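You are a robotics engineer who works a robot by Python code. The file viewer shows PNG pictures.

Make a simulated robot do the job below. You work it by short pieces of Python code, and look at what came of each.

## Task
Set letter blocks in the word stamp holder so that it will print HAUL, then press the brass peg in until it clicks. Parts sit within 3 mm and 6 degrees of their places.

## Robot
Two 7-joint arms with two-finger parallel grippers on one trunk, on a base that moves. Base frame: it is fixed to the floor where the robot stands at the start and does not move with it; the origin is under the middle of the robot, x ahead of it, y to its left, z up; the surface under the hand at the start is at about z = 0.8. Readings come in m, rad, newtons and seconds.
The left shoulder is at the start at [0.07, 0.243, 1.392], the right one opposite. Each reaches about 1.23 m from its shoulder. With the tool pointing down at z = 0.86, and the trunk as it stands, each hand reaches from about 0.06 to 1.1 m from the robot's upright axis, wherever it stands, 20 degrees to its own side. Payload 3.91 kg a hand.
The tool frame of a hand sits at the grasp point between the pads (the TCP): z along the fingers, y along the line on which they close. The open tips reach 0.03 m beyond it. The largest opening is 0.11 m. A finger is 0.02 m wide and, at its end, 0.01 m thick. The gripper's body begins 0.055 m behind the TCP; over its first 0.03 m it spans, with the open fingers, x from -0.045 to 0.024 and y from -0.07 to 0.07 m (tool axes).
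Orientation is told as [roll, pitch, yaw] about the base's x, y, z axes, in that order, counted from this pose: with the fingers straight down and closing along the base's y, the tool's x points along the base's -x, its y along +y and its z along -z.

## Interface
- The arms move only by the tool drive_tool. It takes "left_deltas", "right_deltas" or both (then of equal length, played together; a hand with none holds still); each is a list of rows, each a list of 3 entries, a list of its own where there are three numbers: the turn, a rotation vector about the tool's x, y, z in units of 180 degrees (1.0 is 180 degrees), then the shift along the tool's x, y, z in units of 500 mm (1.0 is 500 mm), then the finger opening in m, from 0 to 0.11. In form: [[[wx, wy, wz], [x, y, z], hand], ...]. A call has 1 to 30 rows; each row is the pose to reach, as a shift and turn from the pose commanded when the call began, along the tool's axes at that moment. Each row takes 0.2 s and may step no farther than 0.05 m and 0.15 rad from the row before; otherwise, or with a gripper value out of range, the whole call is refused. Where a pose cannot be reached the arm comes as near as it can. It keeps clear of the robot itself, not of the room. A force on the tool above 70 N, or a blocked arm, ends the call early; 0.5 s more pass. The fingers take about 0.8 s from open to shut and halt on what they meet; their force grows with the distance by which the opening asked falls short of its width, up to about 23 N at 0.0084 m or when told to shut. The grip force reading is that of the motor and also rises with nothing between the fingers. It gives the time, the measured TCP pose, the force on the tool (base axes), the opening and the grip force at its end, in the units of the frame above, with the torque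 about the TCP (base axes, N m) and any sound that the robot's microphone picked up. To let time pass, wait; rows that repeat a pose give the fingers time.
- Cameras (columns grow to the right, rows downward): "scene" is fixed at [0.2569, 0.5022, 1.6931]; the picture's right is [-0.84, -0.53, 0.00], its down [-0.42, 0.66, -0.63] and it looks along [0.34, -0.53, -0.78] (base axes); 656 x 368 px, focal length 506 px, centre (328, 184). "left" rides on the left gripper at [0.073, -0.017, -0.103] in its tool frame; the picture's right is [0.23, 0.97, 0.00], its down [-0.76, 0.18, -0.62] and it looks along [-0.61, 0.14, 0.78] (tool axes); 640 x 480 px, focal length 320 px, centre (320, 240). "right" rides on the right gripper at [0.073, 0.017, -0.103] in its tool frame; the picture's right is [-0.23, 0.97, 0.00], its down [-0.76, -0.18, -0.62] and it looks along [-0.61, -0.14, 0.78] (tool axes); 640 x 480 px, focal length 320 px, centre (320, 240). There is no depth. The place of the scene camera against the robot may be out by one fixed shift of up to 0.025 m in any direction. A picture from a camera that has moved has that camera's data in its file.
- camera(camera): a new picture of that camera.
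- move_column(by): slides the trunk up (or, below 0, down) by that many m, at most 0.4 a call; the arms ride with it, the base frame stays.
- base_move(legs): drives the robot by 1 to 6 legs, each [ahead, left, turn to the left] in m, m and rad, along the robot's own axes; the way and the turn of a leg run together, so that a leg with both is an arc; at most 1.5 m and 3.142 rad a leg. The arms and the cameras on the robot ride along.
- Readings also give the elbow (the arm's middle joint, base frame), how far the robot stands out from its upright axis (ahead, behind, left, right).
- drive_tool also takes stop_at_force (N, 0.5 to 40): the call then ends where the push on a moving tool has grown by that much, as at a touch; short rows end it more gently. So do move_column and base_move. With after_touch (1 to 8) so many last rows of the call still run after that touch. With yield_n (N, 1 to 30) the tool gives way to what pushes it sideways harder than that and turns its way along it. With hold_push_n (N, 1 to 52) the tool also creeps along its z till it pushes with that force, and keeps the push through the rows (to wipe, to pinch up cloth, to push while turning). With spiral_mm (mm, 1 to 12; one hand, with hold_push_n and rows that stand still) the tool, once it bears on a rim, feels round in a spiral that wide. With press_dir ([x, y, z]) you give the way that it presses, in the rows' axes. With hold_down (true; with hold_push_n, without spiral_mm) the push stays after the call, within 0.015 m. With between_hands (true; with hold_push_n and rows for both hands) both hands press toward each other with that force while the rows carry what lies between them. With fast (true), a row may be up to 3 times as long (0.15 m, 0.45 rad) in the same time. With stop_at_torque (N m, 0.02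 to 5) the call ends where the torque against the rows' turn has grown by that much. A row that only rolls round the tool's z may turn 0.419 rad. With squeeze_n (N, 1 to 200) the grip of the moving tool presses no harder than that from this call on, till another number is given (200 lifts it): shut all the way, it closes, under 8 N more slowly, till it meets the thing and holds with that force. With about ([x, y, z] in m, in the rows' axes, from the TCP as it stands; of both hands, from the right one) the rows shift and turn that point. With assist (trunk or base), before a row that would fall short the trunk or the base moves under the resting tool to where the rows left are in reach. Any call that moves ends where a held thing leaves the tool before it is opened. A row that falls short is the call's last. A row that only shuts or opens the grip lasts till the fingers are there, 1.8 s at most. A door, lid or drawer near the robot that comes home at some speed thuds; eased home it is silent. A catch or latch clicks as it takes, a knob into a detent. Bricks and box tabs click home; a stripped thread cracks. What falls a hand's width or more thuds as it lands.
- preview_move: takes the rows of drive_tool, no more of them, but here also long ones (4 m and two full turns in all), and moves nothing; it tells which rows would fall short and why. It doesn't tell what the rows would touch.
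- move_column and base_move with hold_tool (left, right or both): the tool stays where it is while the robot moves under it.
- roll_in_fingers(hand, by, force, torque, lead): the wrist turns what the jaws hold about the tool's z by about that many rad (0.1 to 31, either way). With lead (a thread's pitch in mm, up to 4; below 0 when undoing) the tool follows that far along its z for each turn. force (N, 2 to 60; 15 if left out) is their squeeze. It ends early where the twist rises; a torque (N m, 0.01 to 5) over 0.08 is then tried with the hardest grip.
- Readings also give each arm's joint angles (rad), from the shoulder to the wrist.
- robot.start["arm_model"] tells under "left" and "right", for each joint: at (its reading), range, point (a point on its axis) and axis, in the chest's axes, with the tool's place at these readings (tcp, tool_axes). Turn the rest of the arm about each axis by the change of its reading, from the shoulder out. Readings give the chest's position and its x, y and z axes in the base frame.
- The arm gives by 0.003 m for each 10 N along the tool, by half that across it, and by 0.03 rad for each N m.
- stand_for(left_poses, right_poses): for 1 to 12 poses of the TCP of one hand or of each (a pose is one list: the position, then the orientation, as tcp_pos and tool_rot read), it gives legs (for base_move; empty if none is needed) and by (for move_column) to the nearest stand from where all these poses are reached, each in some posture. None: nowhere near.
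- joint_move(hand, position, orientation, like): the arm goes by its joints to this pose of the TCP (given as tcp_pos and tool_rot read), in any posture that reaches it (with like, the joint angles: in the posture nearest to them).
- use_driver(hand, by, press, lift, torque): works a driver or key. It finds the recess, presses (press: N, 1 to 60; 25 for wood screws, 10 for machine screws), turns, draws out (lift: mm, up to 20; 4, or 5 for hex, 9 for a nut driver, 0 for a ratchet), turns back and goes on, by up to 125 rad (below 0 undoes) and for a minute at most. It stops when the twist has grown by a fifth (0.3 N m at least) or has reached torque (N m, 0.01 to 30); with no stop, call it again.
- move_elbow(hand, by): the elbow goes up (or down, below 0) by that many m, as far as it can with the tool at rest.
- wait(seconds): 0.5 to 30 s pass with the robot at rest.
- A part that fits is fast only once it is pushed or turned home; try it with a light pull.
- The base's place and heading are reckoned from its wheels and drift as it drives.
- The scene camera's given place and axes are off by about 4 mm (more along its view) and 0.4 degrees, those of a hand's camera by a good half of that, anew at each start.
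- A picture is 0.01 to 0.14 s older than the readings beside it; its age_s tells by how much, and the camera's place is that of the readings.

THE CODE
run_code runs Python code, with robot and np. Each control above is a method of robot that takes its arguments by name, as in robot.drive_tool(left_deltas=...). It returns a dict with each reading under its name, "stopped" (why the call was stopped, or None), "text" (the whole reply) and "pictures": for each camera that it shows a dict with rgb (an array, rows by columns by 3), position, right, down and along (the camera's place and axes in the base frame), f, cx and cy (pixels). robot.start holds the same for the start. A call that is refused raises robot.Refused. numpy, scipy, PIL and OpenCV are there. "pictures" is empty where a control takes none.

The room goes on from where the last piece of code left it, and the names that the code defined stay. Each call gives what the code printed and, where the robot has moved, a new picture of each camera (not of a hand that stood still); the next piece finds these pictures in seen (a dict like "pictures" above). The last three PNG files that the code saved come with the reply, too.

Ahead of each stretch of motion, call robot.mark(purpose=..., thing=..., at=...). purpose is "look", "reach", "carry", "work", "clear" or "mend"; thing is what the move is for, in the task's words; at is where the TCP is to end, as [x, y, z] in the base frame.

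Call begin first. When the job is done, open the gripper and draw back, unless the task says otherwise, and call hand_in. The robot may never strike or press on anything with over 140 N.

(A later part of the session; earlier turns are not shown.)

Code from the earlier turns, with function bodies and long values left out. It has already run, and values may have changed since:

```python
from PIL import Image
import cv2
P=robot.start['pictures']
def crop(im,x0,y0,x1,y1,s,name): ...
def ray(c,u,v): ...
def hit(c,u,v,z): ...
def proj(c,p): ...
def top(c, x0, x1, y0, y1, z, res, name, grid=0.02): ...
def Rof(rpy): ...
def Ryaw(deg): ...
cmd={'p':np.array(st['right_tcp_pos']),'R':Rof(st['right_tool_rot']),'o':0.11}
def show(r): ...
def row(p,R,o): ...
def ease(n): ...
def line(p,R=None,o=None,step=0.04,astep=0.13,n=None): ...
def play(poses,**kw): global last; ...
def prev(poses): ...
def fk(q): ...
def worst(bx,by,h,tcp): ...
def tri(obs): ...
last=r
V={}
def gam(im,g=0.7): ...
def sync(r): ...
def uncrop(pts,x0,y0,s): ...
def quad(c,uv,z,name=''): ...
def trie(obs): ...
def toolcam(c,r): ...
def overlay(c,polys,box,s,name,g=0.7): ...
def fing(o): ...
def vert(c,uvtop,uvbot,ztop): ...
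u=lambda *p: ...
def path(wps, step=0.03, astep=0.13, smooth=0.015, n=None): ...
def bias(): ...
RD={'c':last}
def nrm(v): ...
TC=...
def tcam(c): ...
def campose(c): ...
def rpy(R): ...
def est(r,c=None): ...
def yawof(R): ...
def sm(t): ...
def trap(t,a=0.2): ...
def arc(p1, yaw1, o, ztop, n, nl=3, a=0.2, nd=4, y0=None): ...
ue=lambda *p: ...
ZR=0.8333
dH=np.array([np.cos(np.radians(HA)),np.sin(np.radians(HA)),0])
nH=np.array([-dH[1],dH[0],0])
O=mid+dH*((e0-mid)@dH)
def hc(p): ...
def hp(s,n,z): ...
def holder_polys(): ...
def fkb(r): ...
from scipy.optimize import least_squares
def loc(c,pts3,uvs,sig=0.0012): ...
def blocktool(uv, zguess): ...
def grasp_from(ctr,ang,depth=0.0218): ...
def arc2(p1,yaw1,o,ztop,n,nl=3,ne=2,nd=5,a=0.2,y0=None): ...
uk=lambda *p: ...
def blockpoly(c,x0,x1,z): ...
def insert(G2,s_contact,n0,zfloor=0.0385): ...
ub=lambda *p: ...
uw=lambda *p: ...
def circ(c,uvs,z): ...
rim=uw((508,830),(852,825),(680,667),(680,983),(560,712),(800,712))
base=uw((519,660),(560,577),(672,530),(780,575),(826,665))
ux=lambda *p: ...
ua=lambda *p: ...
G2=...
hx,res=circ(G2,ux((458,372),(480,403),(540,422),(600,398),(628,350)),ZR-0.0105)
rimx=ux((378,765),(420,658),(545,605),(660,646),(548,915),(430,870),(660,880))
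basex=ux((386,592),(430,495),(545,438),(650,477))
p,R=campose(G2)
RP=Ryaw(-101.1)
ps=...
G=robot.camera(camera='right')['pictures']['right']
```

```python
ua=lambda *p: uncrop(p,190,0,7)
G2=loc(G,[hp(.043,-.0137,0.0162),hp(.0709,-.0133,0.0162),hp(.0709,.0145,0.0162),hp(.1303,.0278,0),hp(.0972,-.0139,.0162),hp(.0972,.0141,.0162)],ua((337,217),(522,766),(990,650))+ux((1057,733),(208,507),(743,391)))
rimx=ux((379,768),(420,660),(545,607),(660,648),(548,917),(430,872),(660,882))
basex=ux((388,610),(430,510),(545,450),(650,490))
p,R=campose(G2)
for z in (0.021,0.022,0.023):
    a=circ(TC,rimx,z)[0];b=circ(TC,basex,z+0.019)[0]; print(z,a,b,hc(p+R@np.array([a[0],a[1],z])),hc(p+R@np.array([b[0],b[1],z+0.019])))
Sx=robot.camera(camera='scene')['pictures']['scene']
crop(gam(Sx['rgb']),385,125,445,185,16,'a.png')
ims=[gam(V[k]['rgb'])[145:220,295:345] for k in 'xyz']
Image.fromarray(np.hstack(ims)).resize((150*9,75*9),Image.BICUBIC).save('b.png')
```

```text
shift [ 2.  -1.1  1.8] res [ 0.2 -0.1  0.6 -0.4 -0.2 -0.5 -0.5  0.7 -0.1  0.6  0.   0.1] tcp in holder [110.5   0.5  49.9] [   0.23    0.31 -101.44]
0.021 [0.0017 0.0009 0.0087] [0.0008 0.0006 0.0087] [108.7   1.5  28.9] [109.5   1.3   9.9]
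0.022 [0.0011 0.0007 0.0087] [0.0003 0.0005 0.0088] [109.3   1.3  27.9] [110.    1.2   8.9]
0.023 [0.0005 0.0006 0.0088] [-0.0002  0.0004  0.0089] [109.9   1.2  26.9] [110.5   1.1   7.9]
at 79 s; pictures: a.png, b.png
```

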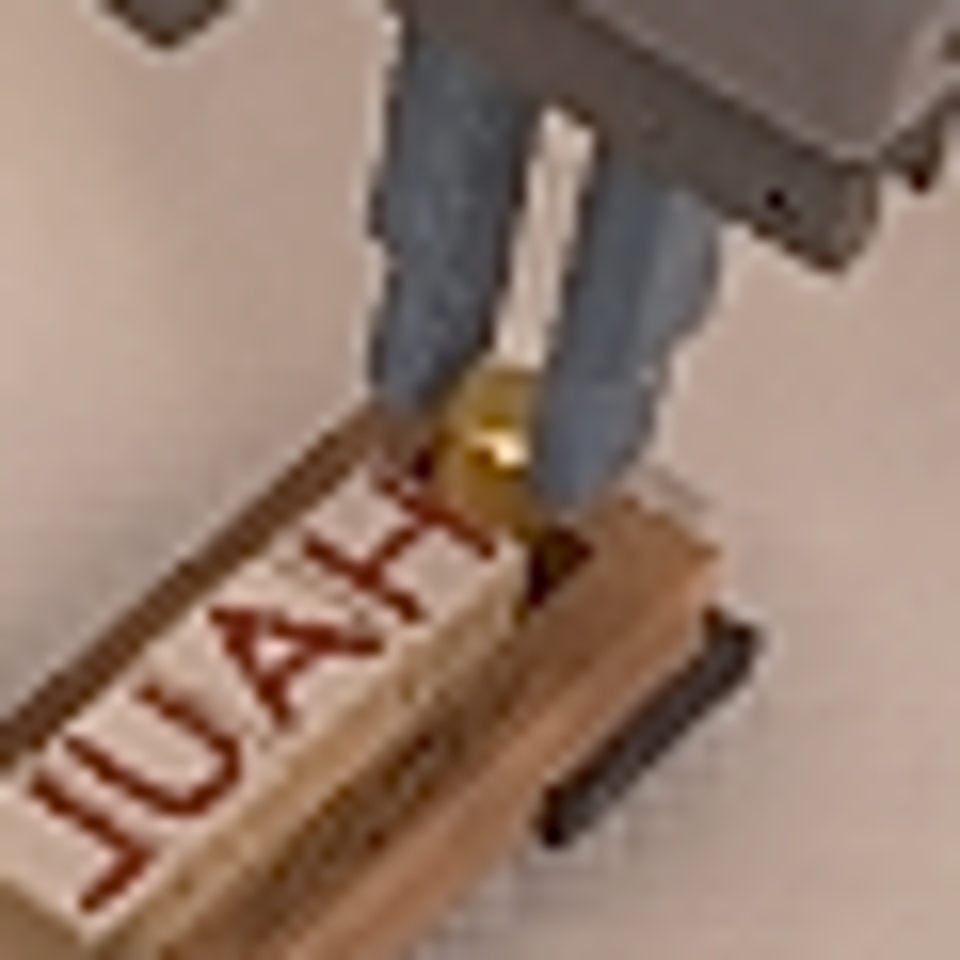

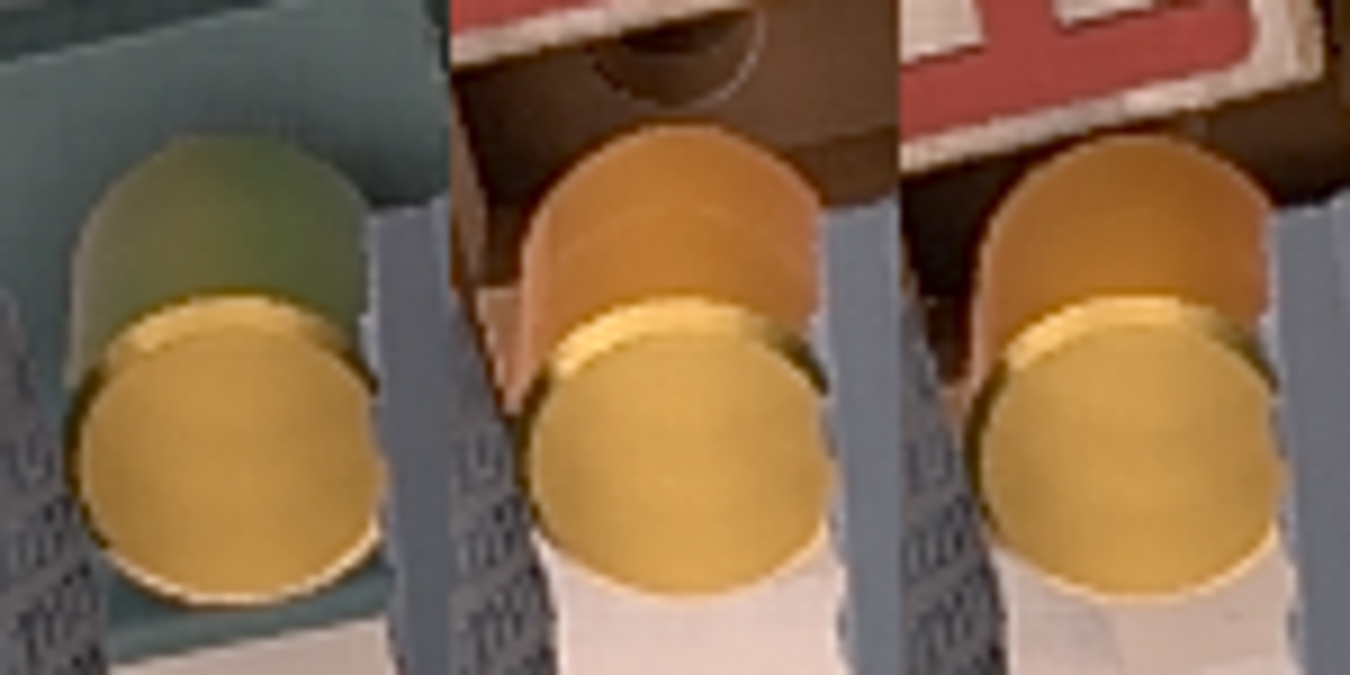

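```python
def ring(c,r,ax=None):
    t=np.linspace(0,2*np.pi,40); return np.array(c)+r*np.stack([np.cos(t),np.sin(t),0*t],1)
Gy=loc(V['y'],[hp(.043,-.0137,0.0162),hp(.0709,-.0133,0.0162),hp(.0709,.0145,0.0162),hp(.1303,.0278,0),hp(.1187,-.0143,0)],uncrop([(305,141),(474,682),(932,572)],200,0,7)+ux((1050,645),(345,606)))
Gz=G2
for c,nm,x in ((Gy,'a.png',0.001),(Gz,'b.png',0.0002)):
    p,R=campose(c)
    polys=[(ring(hp(.108,0.0003,-0.0105),0.0054),'cyan'),(ring(hp(.108,0.0003,-0.020),0.0054),'blue'),(ring(p+R@[x,0.0006,0.05],0.0048),'lime'),(ring(p+R@[x,0.0006,0.057],0.0048),'red')]+holder_polys()
    overlay(c,polys,(285,130,355,200),10,'t1.png',g=0.45); overlay(c,[],(285,130,355,200),10,'t2.png',g=0.45)
    Image.fromarray(np.hstack([np.array(Image.open('t1.png')),np.array(Image.open('t2.png'))])).save(nm)
import os; os.remove('t1.png'); os.remove('t2.png')
crop(gam(Sx['rgb']),335,205,380,250,16,'c.png')
```

```text
shift [0.6 0.  2.4] res [ 0.1 -0.2  0.9 -0.4 -0.5 -0.4 -0.3  0.2 -0.2  1.2] tcp in holder [112.8  -0.   57.5] [  -0.34    0.2  -100.96]
at 79 s; pictures: a.png, b.png, c.png
```

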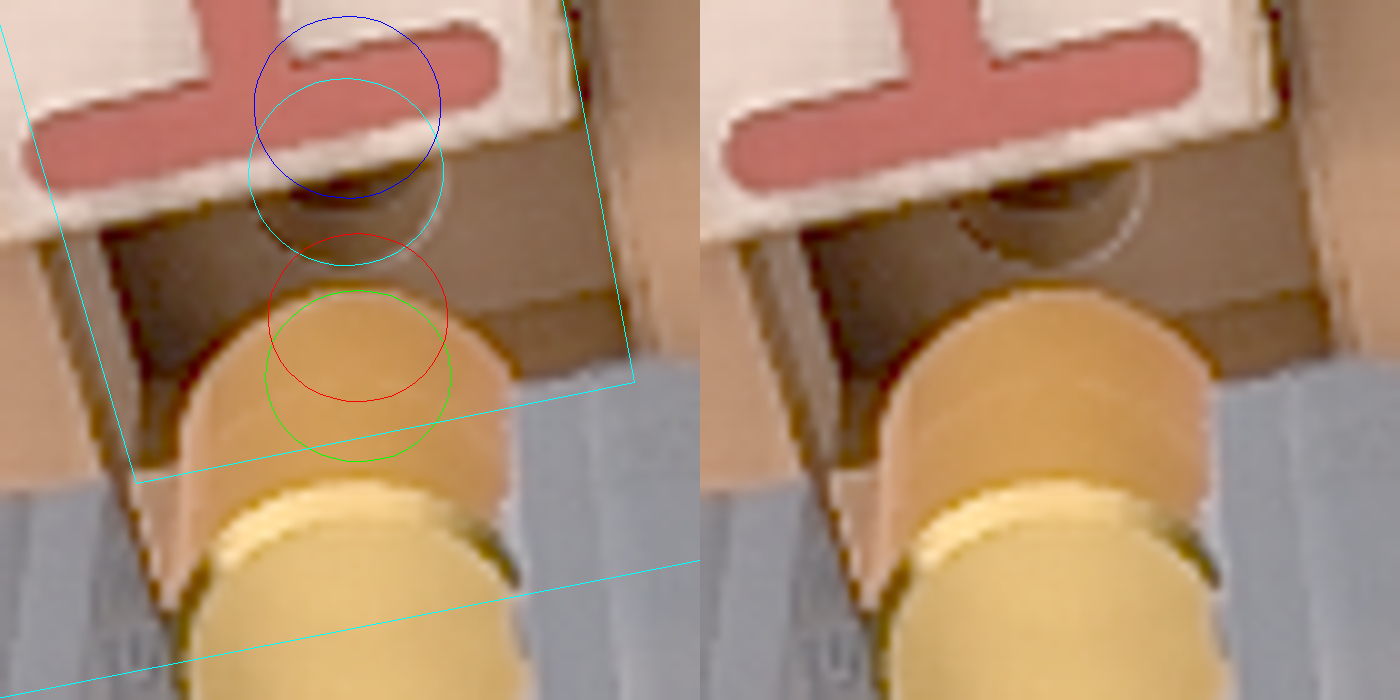

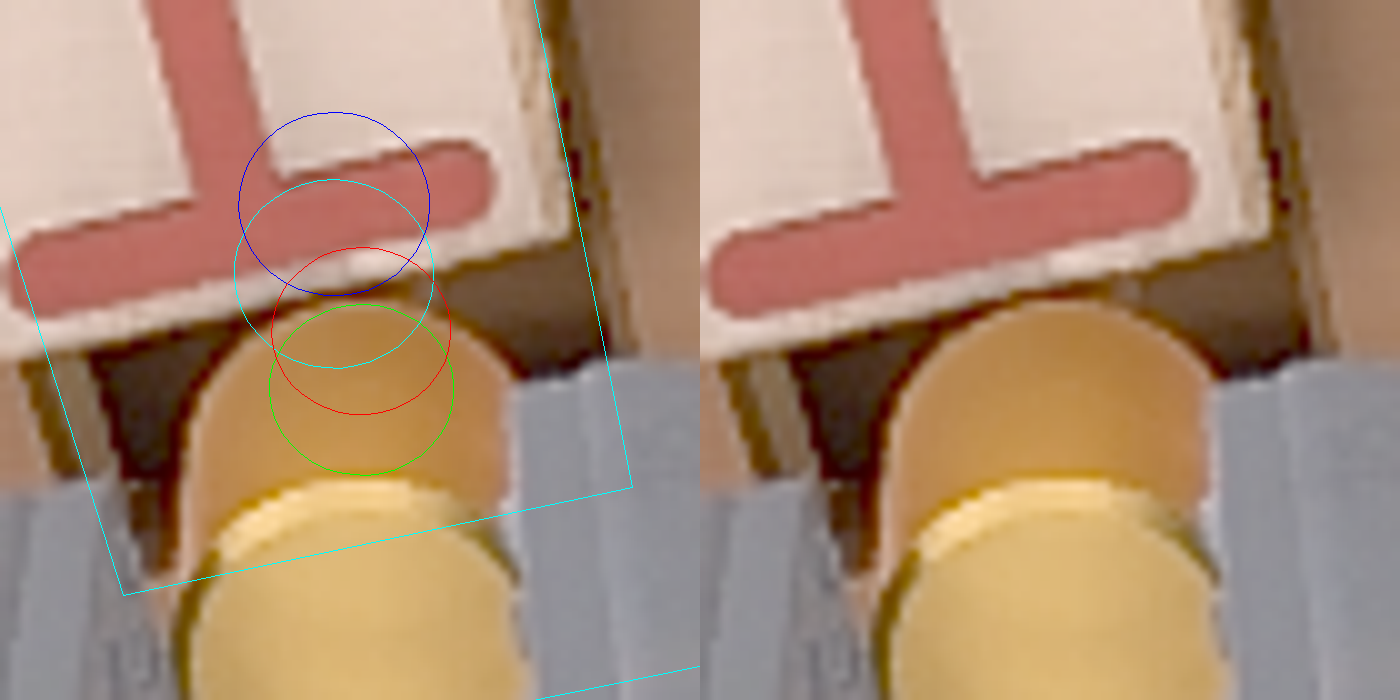

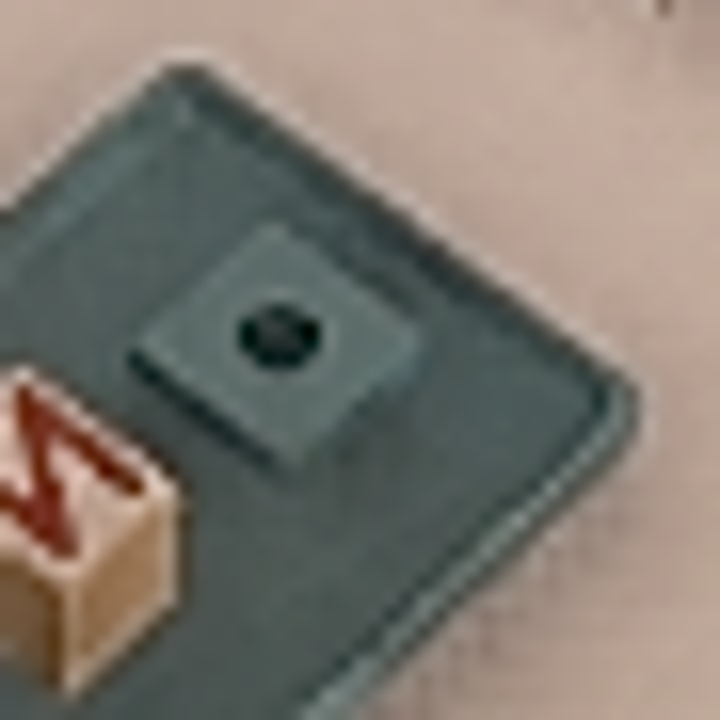

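```python
W=V['w'];X=V['x']
zs=0.8175
Q=np.array([hit(W,*q,zs) for q in uw((381,485),(854,366),(940,810))]); print('socket',np.linalg.norm(Q[1]-Q[0]),np.linalg.norm(Q[2]-Q[1]),(Q[0]+Q[2])/2)
for z in (zs,zs+0.002,zs+0.004): print('base',z,circ(W,base,z)[0])
for z in (0.838,0.84,0.842): print('top',z,circ(W,rim,z)[0])
print('socket h',vert(W,*uw((381,485),(392,438)),zs),vert(X,*ux((245,394),(252,345)),zs),vert(X,*ux((735,285),(728,237)),zs),vert(V['a'],*uncrop([(272,562),(289,540)],110,65,6),zs),vert(V['a'],*uncrop([(410,745),(428,718)],110,65,6),zs),vert(V['m'],*uncrop([(417,440),(416,390)],270,200,8),zs))
def inklen(c,box,z,ang):
    x0,y0,x1,y1=box; s=6
    im=cv2.resize(c['rgb'][y0:y1,x0:x1].astype(np.float32),None,fx=s,fy=s,interpolation=cv2.INTER_CUBIC)
    ratio=im[...,1]/(im[...,0]+1); m=(ratio<0.58)&(im[...,0]>90)&(im[...,2]>0.75*im[...,1])
    n,lab,stt,_=cv2.connectedComponentsWithStats(m.astype(np.uint8)); k=1+stt[1:,4].argmax()
    vv,uu=np.nonzero(lab==k); uu=x0+(uu+.5)/s; vv=y0+(vv+.5)/s
    r=c['along'][None]+np.outer((uu-320)/c['f'],c['right'])+np.outer((vv-240)/c['f'],c['down'])
    Pw=c['position']+r*((z-c['position'][2])/r[:,2])[:,None]
    t=Pw@np.array([np.cos(np.radians(ang)),np.sin(np.radians(ang)),0])
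    L=np.percentile(t,99.5)-np.percentile(t,0.5); return L,(c['position'][2]-z)
for nm,c,box,z in (('N w',W,(272,45,340,107),0.838),('N x',X,(252,50,332,120),0.838),('N m',V['m'],(325,219,372,250),0.838),('H z',V['z'],(268,98,340,167),0.851),('H y',V['y'],(270,88,340,153),0.851),('H r',V['r'],(303,142,360,194),0.838)):
    L,D=inklen(c,box,z,109 if nm=='H r' else -11); print(nm,round(L*1000,2),round(D*1000,1),'D/L',round(D/L,3))
for dz in (0,0.002,0.004): a=circ(Gz,basex,ZR+dz)[0]; print(dz,hc([a[0],a[1],ZR+dz]),a[2])
```

```text
socket 0.027148758419312333 0.027464472216818914 [ 0.52582413 -0.041377    0.8175    ]
base 0.8175 [ 0.5252 -0.043   0.009 ]
base 0.8195 [ 0.5255 -0.0421  0.0089]
base 0.8215 [ 0.5259 -0.0413  0.0088]
top 0.838 [ 0.5255 -0.0423  0.0092]
top 0.84 [ 0.5259 -0.0414  0.0091]
top 0.842 [ 0.5263 -0.0405  0.009 ]
socket h (np.float64(0.0074), np.float64(0.4)) (np.float64(0.0066), np.float64(0.2)) (np.float64(0.0069), np.float64(0.0)) (np.float64(0.006), np.float64(0.5)) (np.float64(0.0073), np.float64(0.1)) (np.float64(0.0066), np.float64(0.1))
N w 21.13 156.3 D/L 7.398
N x 21.09 128.6 D/L 6.097
N m 19.34 143.5 D/L 7.421
H z 21.38 133.9 D/L 6.263
H y 21.45 140.6 D/L 6.554
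H r 20.38 147.9 D/L 7.256
0 [114.4   0.2   0. ] 0.0093
0.002 [113.4   0.4   2. ] 0.0092
0.004 [112.4   0.6   4. ] 0.0091
at 79 s; pictures: none, as the robot has not moved
```

```python
cmd['p'],cmd['R']=campose(Gz); p0=cmd['p'].copy()
ps=[(p0-dH*0.0043*f-nH*0.0003*f+[0,0,0.0008],cmd['R'],0.0) for f in (0.15,0.65,1)]
r=play(ps)
G=robot.camera(camera='right')['pictures']['right']; V['A']=G; RD['A']=last
print(hc(last['right_tcp_pos']),hc(campose(G)[0]),rpy(campose(G)[1]))
def track(ref,new,z=0.0175,box=(0.046,0.095,-0.013,0.013)):
    # locate `new` by matching the letter faces with the located picture `ref`
    ss,nn=np.meshgrid(np.arange(box[0],box[1],0.0003),np.arange(box[2],box[3],0.0003))
    Pw=O+ss[...,None]*dH+nn[...,None]*nH+[0,0,z]
    def samp(c,x,sg):
        im=c['rgb'].astype(np.float32); ch=cv2.GaussianBlur(im[...,1]/(im[...,0]+5),(0,0),sg)
        d=dict(c);d['position']=c['position']+x; uv=proj(d,Pw)-0.5
        from scipy.ndimage import map_coordinates
        v=map_coordinates(ch,[uv[...,1],uv[...,0]],order=1,mode='nearest').astype(float).ravel(); return (v-v.mean())/v.std()
    x=np.zeros(3)
    for sg in (4,1):
        a=samp(ref,np.zeros(3),sg); x=least_squares(lambda y:samp(new,(y-100)/1000,sg)-a,x*1000+100,diff_step=5e-4).x; x=(x-100)/1000
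    d=dict(new);d['position']=new['position']+x; print('shift',(x*1000).round(1),'tcp',hc(campose(d)[0])); return d
GA=track(Gz,G)
pz,Rz=campose(Gz); pegT=Rz.T@(hp(0.1124,0.0006,0.004)-pz); print(pegT)
p,R=campose(GA); print('peg',hc(p+R@pegT))
crop(gam(G['rgb']),260,110,390,230,9,'b.png')
```

```text
t 79.5 pos [0.4935, -0.2688, 0.8821] rot [   0.29    0.17 -101.53] F [-0.1, -0.3, -0.2] T [-0.01, 0.03, 0.02] open 0.0168 gf 23.1 stopped None
   joints [0.672, 0.747, -0.737, 1.447, 0.949, -1.59, 1.681] elbow [-0.0092, -0.1914, 1.0858] []
[104.4  -1.   48.8] [105.8  -1.9  48.5] [   0.29    0.19 -101.48]
shift [ 1.4 -0.5  1.9] tcp [106.1  -0.4  50.4]
[-2.12413198e-03 -7.78159595e-05  4.58813799e-02]
peg [108.1  -0.3   4.5]
at 80 s; pictures: scene, right, b.png
```

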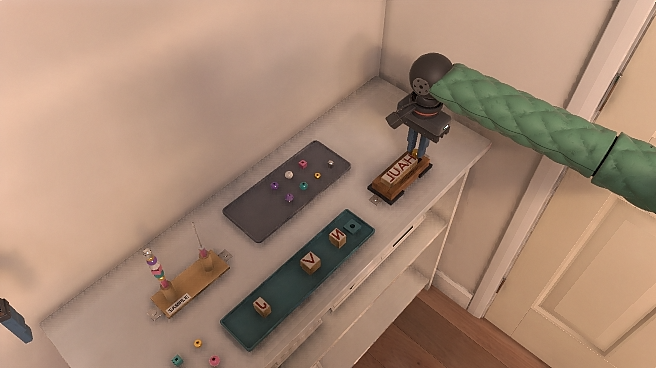

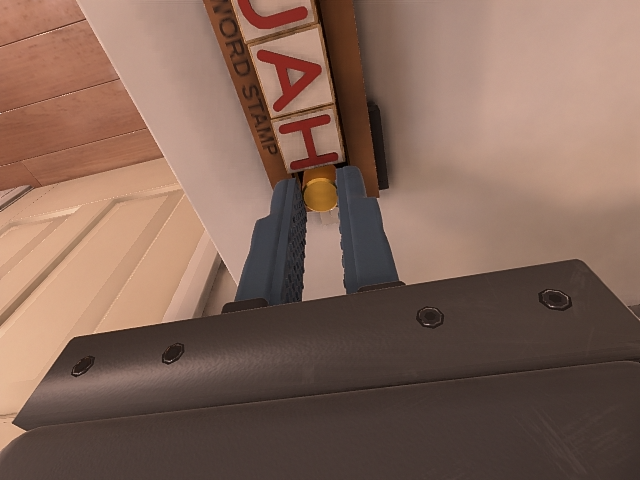

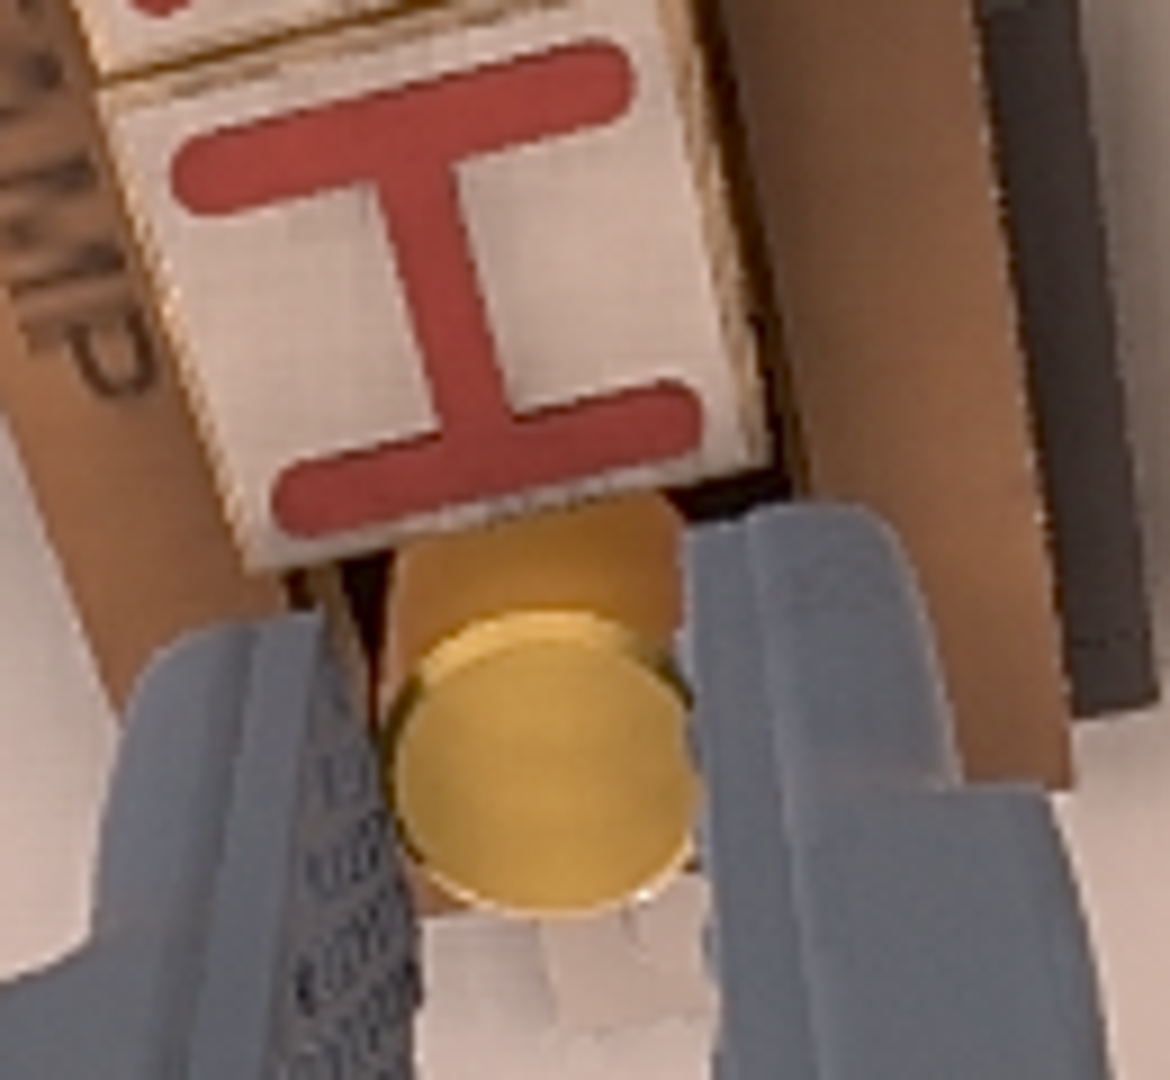

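```python
cmd['p'],cmd['R']=campose(GA); p0=cmd['p'].copy()
robot.mark(purpose='work',thing='brass peg',at=(p0-[0,0,0.012]).tolist())
ps=[(p0+dH*0.0002+nH*0.0004-[0,0,d],cmd['R'],0.0) for d in (0.001,0.0025,0.004,0.0055,0.007,0.0085,0.010,0.0115,0.013,0.0145)]
r=play(ps,stop_at_force=4.0); print(r['text'])
G=robot.camera(camera='right')['pictures']['right']; V['B']=G; RD['B']=last
print(hc(last['right_tcp_pos']),hc(campose(G)[0]),rpy(campose(G)[1]))
GB=track(Gz,G); p,R=campose(GB); print('peg',hc(p+R@pegT))
crop(gam(G['rgb']),260,110,390,230,9,'b.png')
```

```text
t 81.7 pos [0.4939, -0.2679, 0.8767] rot [   0.29    0.17 -101.53] F [0.3, -0.9, 0.7] T [-0.04, 0.06, 0.0] open 0.0168 gf 22.6 stopped stopped in row 8 (right hand): the force on the tool changed by as much as was asked; the commanded pose now lies on the row's line, as far along as the tool got
   joints [0.668, 0.742, -0.738, 1.436, 0.942, -1.581, 1.677] elbow [-0.0127, -0.1869, 1.0859] []
time_s: 81.7
left_tcp_pos: [0.7708, 0.5411, 1.0704]
left_tool_rot: [-0.002, 0.002, -0.509]
left_wrist_force: [-0.9, -0.7, 0.3]
left_ft_torque: [-0.01, -0.01, 0.02]
left_opening: 0.11
left_gripper_force: 0.0
left_joint angles: [0.653, 1.077, -0.675, 1.972, 1.223, -1.747, 0.675]
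left_elbow: [0.5411, 0.9865, 1.1889]
right_tcp_pos: [0.4939, -0.2679, 0.8767]
right_tool_rot: [0.005, 0.003, -1.772]
right_wrist_force: [0.3, -0.9, 0.7]
right_ft_torque: [-0.04, 0.06, 0.0]
right_opening: 0.0168
right_gripper_force: 22.6
right_joint angles: [0.668, 0.742, -0.738, 1.436, 0.942, -1.581, 1.677]
right_elbow: [-0.0127, -0.1869, 1.0859]
right joints allow a turn about the tool's z of: [2.269, -4.712]
trunk travel left (down, up): [-0.837, 0.103]
robot x, y, heading: [-0.0263, 0.4966, -0.504]
stands out: [0.889, 0.27, 0.807, 0.687]
chest position: [-0.0179, 0.4919, 1.3923]
chest axes: [[0.8743, -0.4854, -0.0084], [0.4854, 0.8743, -0.0006], [0.0076, -0.0035, 1.0]]
stops so far: 1
stopped in row 8 (right hand): the force on the tool changed by as much as was asked; the commanded pose now lies on the row's line, as far along as the tool got
[103.5  -0.7  43.4] [105.4  -1.6  42. ] [   0.29    0.18 -101.42]
shift [ 1.6 -0.3  2.1] tcp [1.055e+02 1.000e-01 4.410e+01]
peg [107.4   0.2  -1.8]
at 82 s; pictures: scene, right, b.png
```

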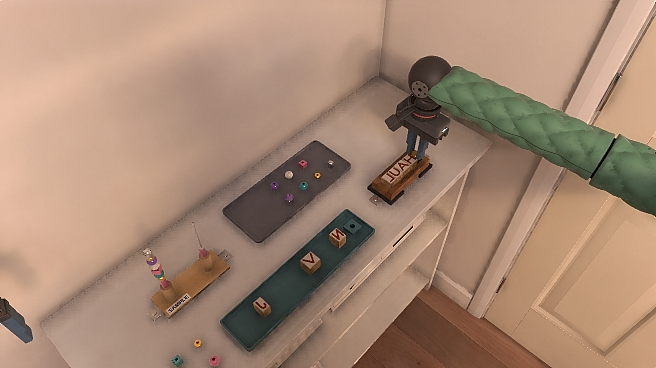

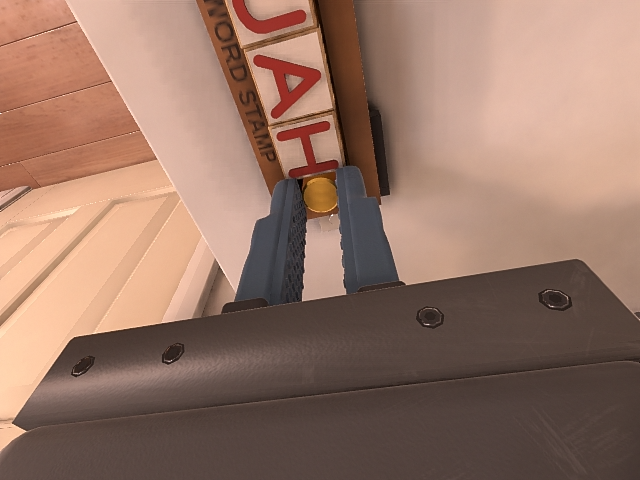

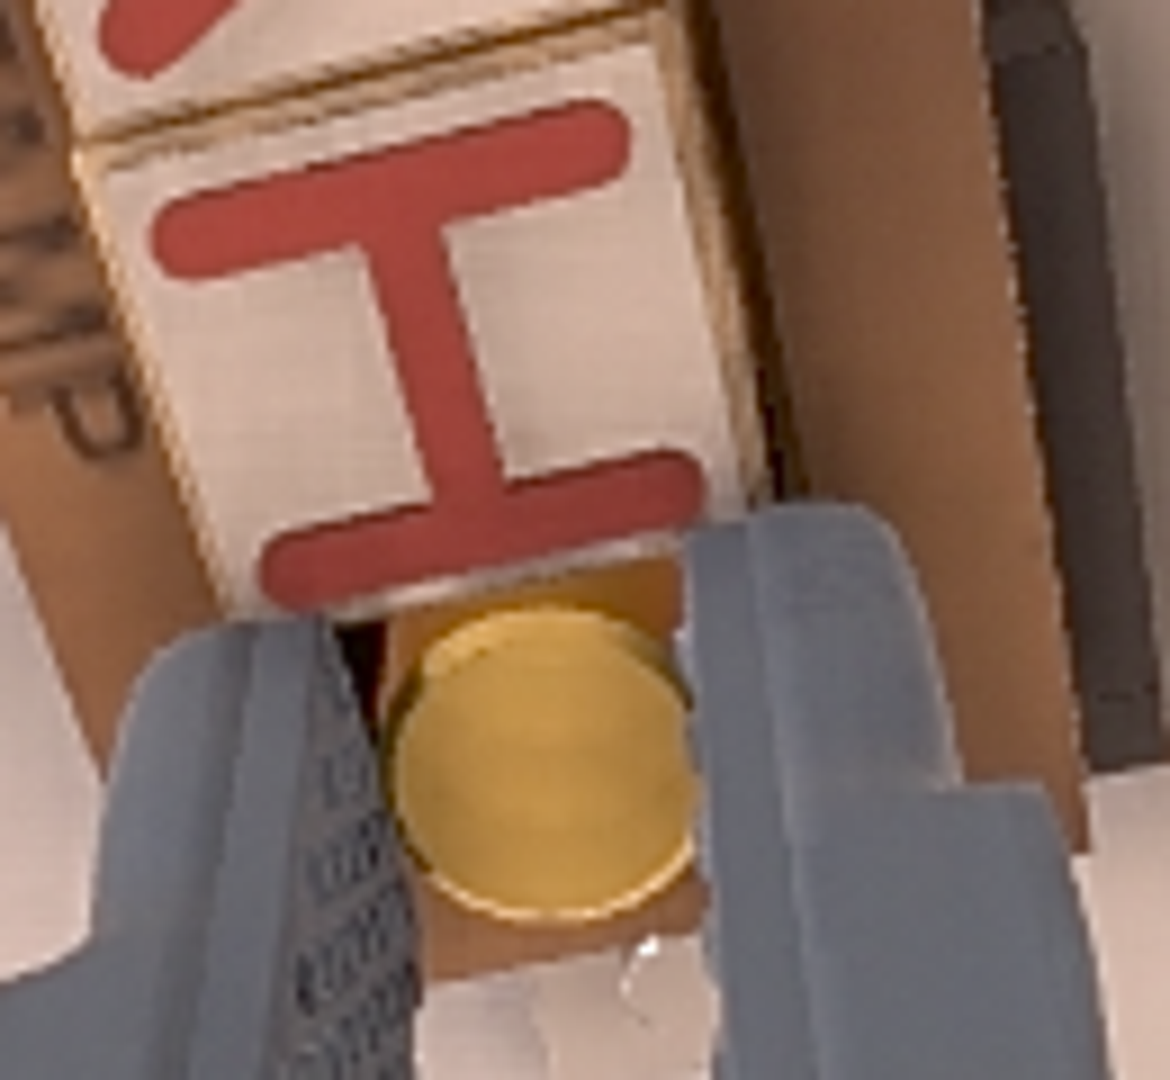

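```python
ims=[]
for c,(xl,xr) in ((P['right'],(185,430)),(V['b'],(232,372)),(V['B'],(278,322))):
    im=gam(c['rgb'],0.55); 
    ims.append(np.hstack([im[165:235,xl-10:xl+40],im[135:205,xr:xr+50]]))
Image.fromarray(np.hstack(ims)).resize((300*6,70*6),Image.BICUBIC).save('a.png')
crop(gam(V['B']['rgb'],0.55),268,155,372,222,14,'b.png')
crop(gam(V['A']['rgb'],0.55),268,155,372,222,14,'c.png')
for k,box in (('A',(272,105,345,175)),('B',(272,112,345,181))):
    L,D=inklen(V[k],box,0.851,-11); print(k,D/L*21.1-103)
```

```text
A 30.743804969052604
B 26.535426944477024
at 82 s; pictures: a.png, b.png, c.png
```

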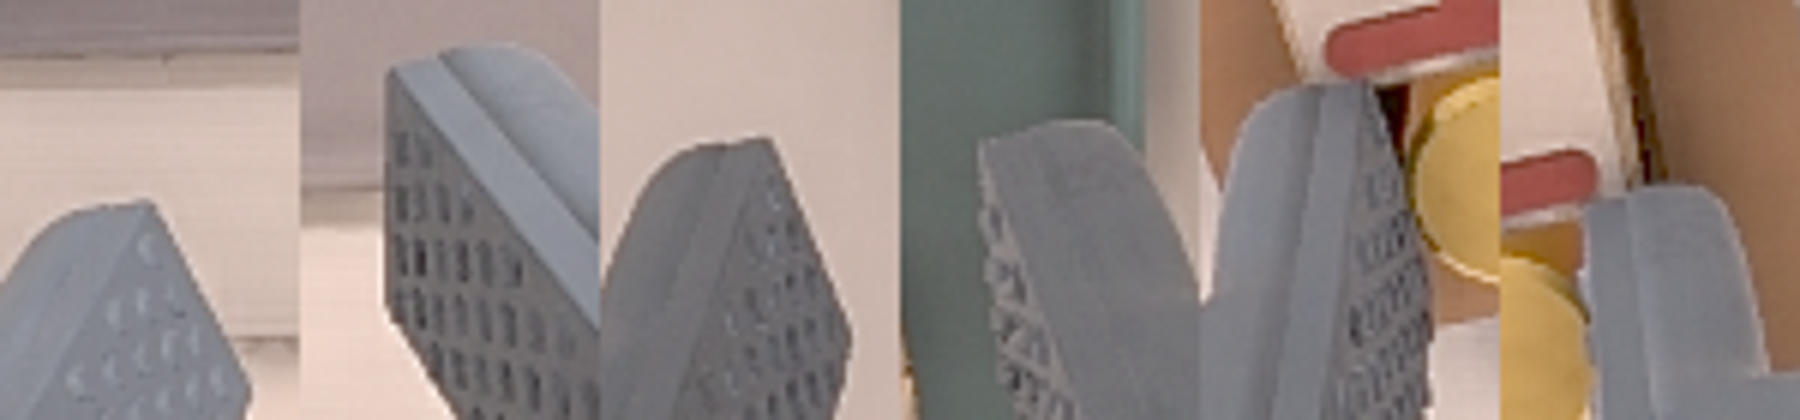

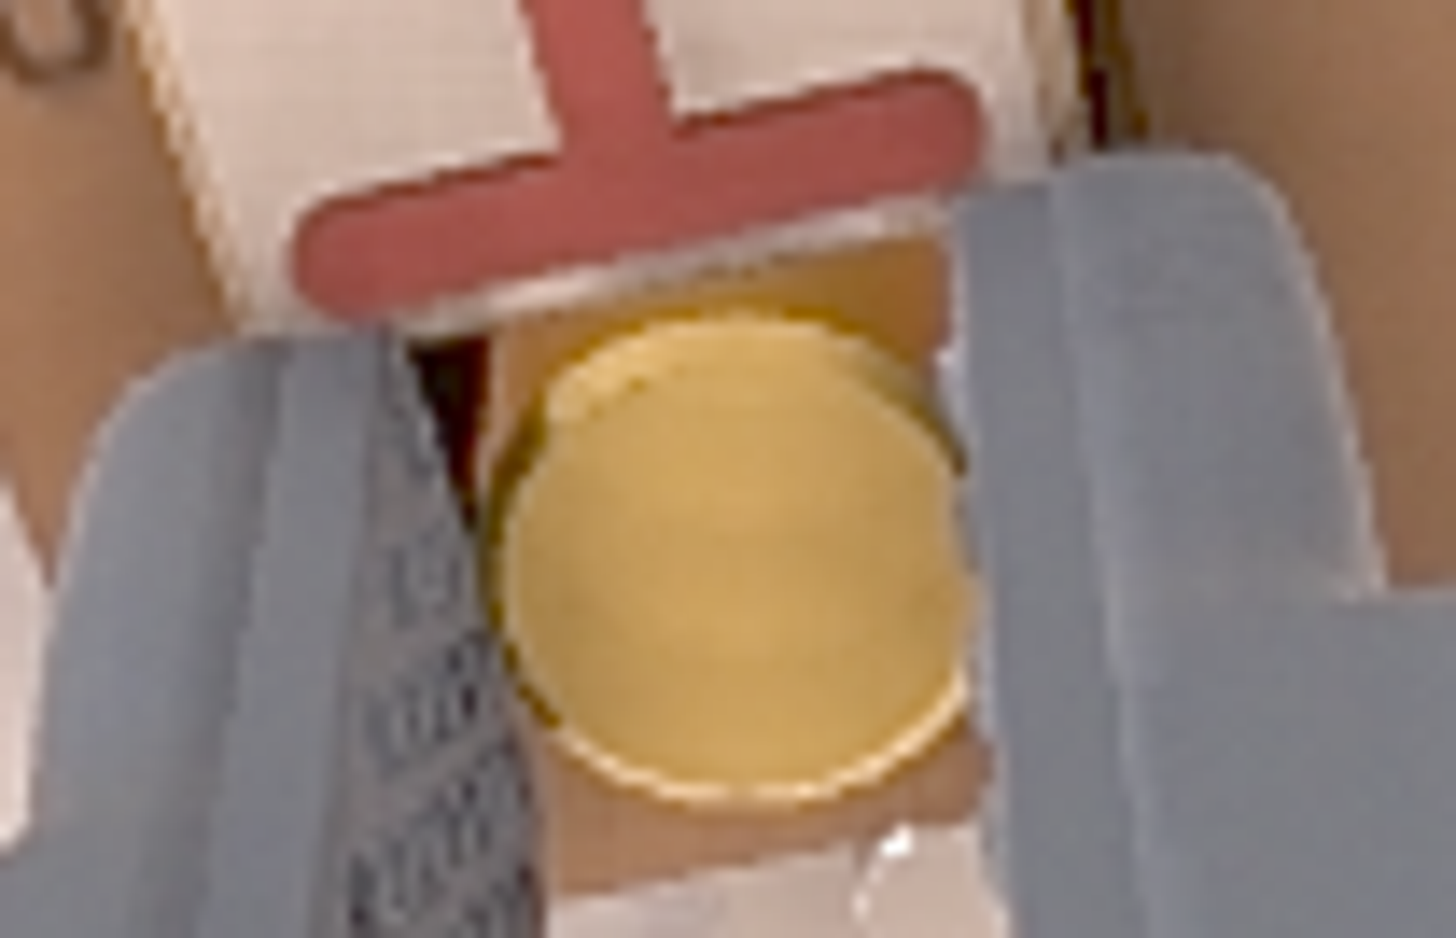

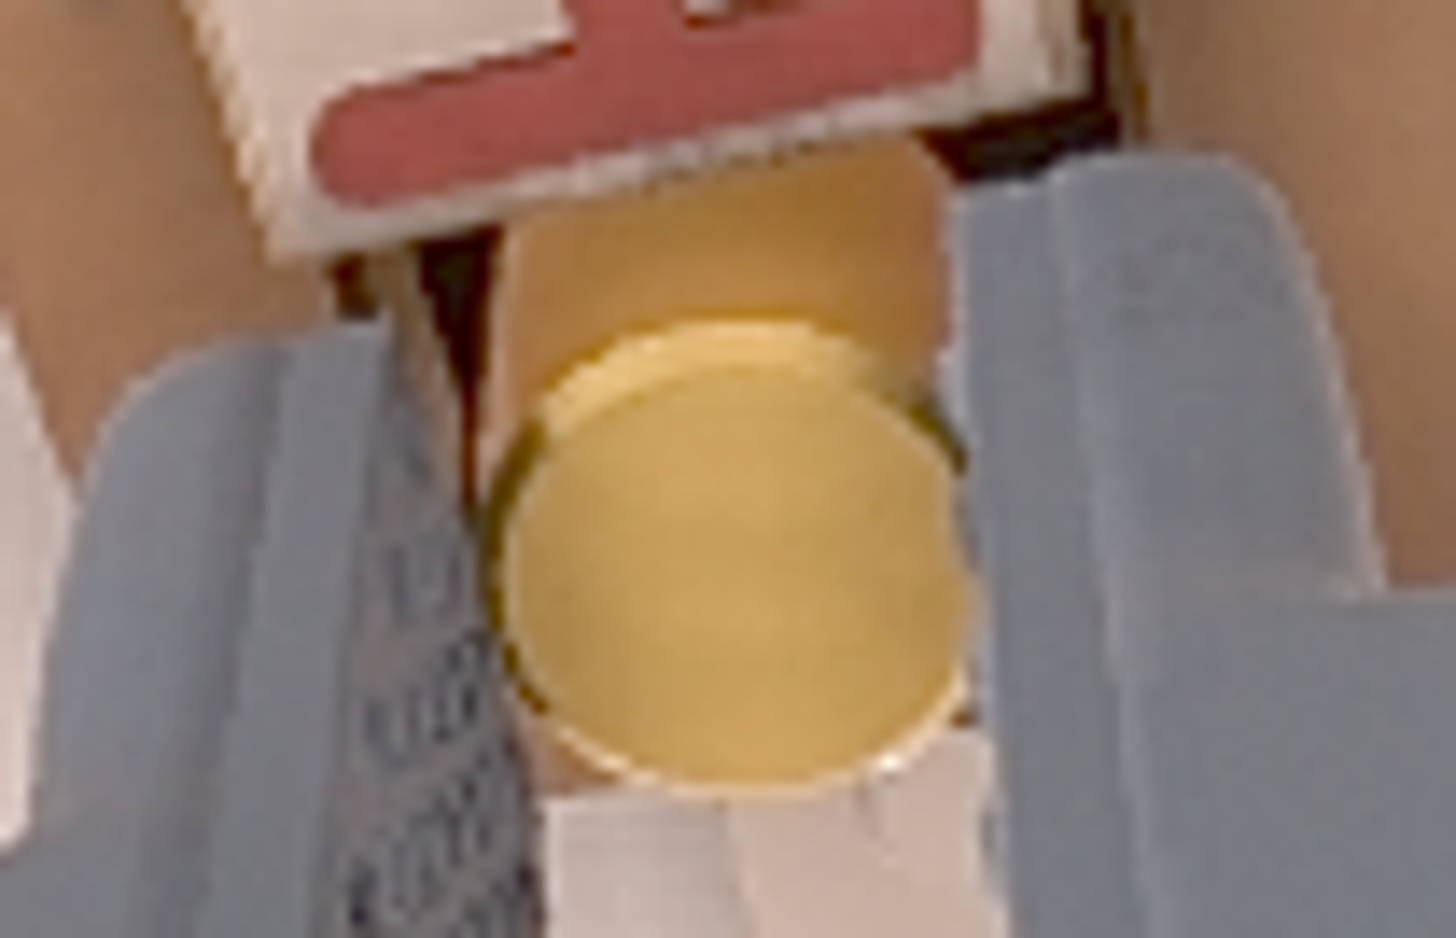

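```python
cmd['p'],cmd['R']=campose(GB); p0=cmd['p'].copy()
ps=[(p0+dH*s-[0,0,d],cmd['R'],0.0) for s,d in ((0.001,-0.0002),(0.0022,0.0),(0.0024,0.001),(0.0024,0.0022),(0.0024,0.0034),(0.0024,0.0046),(0.0024,0.0058),(0.0024,0.007),(0.0024,0.0082))]
r=play(ps,stop_at_force=6.0); print(r['text'][-400:])
G=robot.camera(camera='right')['pictures']['right']; V['C']=G; RD['C']=last
print(hc(last['right_tcp_pos']),hc(campose(G)[0]),rpy(campose(G)[1]))
GC=track(Gz,G); p,R=campose(GC); print('peg',hc(p+R@pegT))
crop(gam(G['rgb']),260,110,390,230,9,'b.png')
```

```text
t 83.3 pos [0.4929, -0.2701, 0.8754] rot [   0.29    0.17 -101.53] F [1.1, 0.5, 1.7] T [-0.02, -0.02, 0.01] open 0.0168 gf 23.4 stopped stopped in row 6 (right hand): the force on the tool changed by as much as was asked; the commanded pose now lies on the row's line, as far along as the tool got
   joints [0.668, 0.744, -0.735, 1.435, 0.944, -1.581, 1.674] elbow [-0.0127, -0.1869, 1.0859] []
3]
robot x, y, heading: [-0.0263, 0.4967, -0.504]
stands out: [0.889, 0.27, 0.807, 0.687]
chest position: [-0.0178, 0.492, 1.3923]
chest axes: [[0.8743, -0.4854, -0.0084], [0.4854, 0.8743, -0.0007], [0.0077, -0.0035, 1.0]]
stops so far: 1
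stopped in row 6 (right hand): the force on the tool changed by as much as was asked; the commanded pose now lies on the row's line, as far along as the tool got
[105.8  -1.3  42.1] [108.1  -2.2  42. ] [   0.27    0.26 -101.45]
shift [2.  0.  0.6] tcp [107.7  -0.3  42.6]
peg [ 1.097e+02 -1.000e-01 -3.300e+00]
at 83 s; pictures: scene, b.png
```

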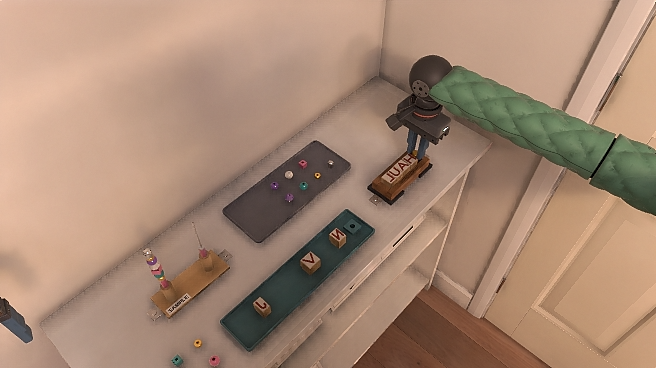

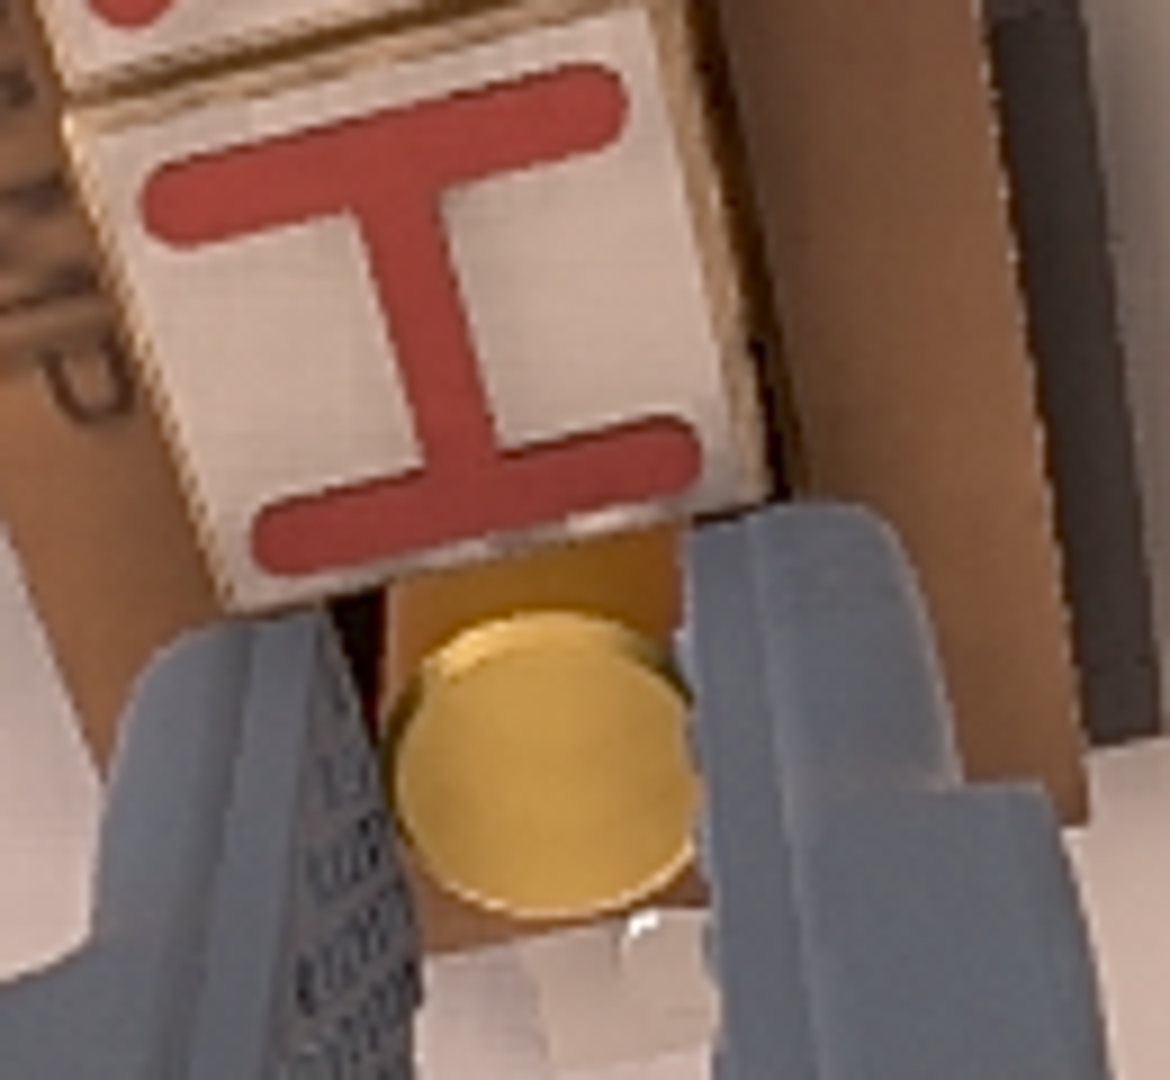

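```python
cmd['p'],cmd['R']=campose(GC); p0=cmd['p'].copy()
ps=[(p0+nH*0.0003-[0,0,d],cmd['R'],0.0) for d in np.arange(1,11)*0.0011]
r=play(ps,stop_at_force=20.0); print(r['text'][-500:])
G=robot.camera(camera='right')['pictures']['right']; V['D']=G; RD['D']=last
print(hc(last['right_tcp_pos']),hc(campose(G)[0]),rpy(campose(G)[1]))
GD=track(Gz,G); p,R=campose(GD); print('peg',hc(p+R@pegT))
crop(gam(G['rgb']),260,110,390,230,9,'b.png')
```

```text
t 85.8 pos [0.4935, -0.2707, 0.8754] rot [   0.29    0.17 -101.53] F [2.1, -0.7, 1.4] T [-0.02, -0.05, -0.01] open 0.0168 gf 23.4 stopped stopped in row 9 (right hand): the force on the tool changed by as much as was asked; the commanded pose now lies on the row's line, as far along as the tool got
   joints [0.667, 0.742, -0.731, 1.433, 0.942, -1.581, 1.672] elbow [-0.0101, -0.1876, 1.0821] []
ints allow a turn about the tool's z of: [2.269, -4.712]
trunk travel left (down, up): [-0.837, 0.103]
robot x, y, heading: [-0.0263, 0.4966, -0.504]
stands out: [0.89, 0.27, 0.807, 0.687]
chest position: [-0.0177, 0.4917, 1.3921]
chest axes: [[0.8743, -0.4853, -0.0086], [0.4853, 0.8743, -0.0006], [0.0078, -0.0037, 1.0]]
stops so far: 1
stopped in row 9 (right hand): the force on the tool changed by as much as was asked; the commanded pose now lies on the row's line, as far along as the tool got
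[106.3  -0.6  42.1] [108.5  -2.   41.9] [   0.39    0.23 -101.47]
shift [1.9 0.3 0.8] tcp [ 1.078e+02 -1.000e-01  4.270e+01]
peg [ 1.097e+02  1.000e-01 -3.200e+00]
at 86 s; pictures: scene, b.png
```

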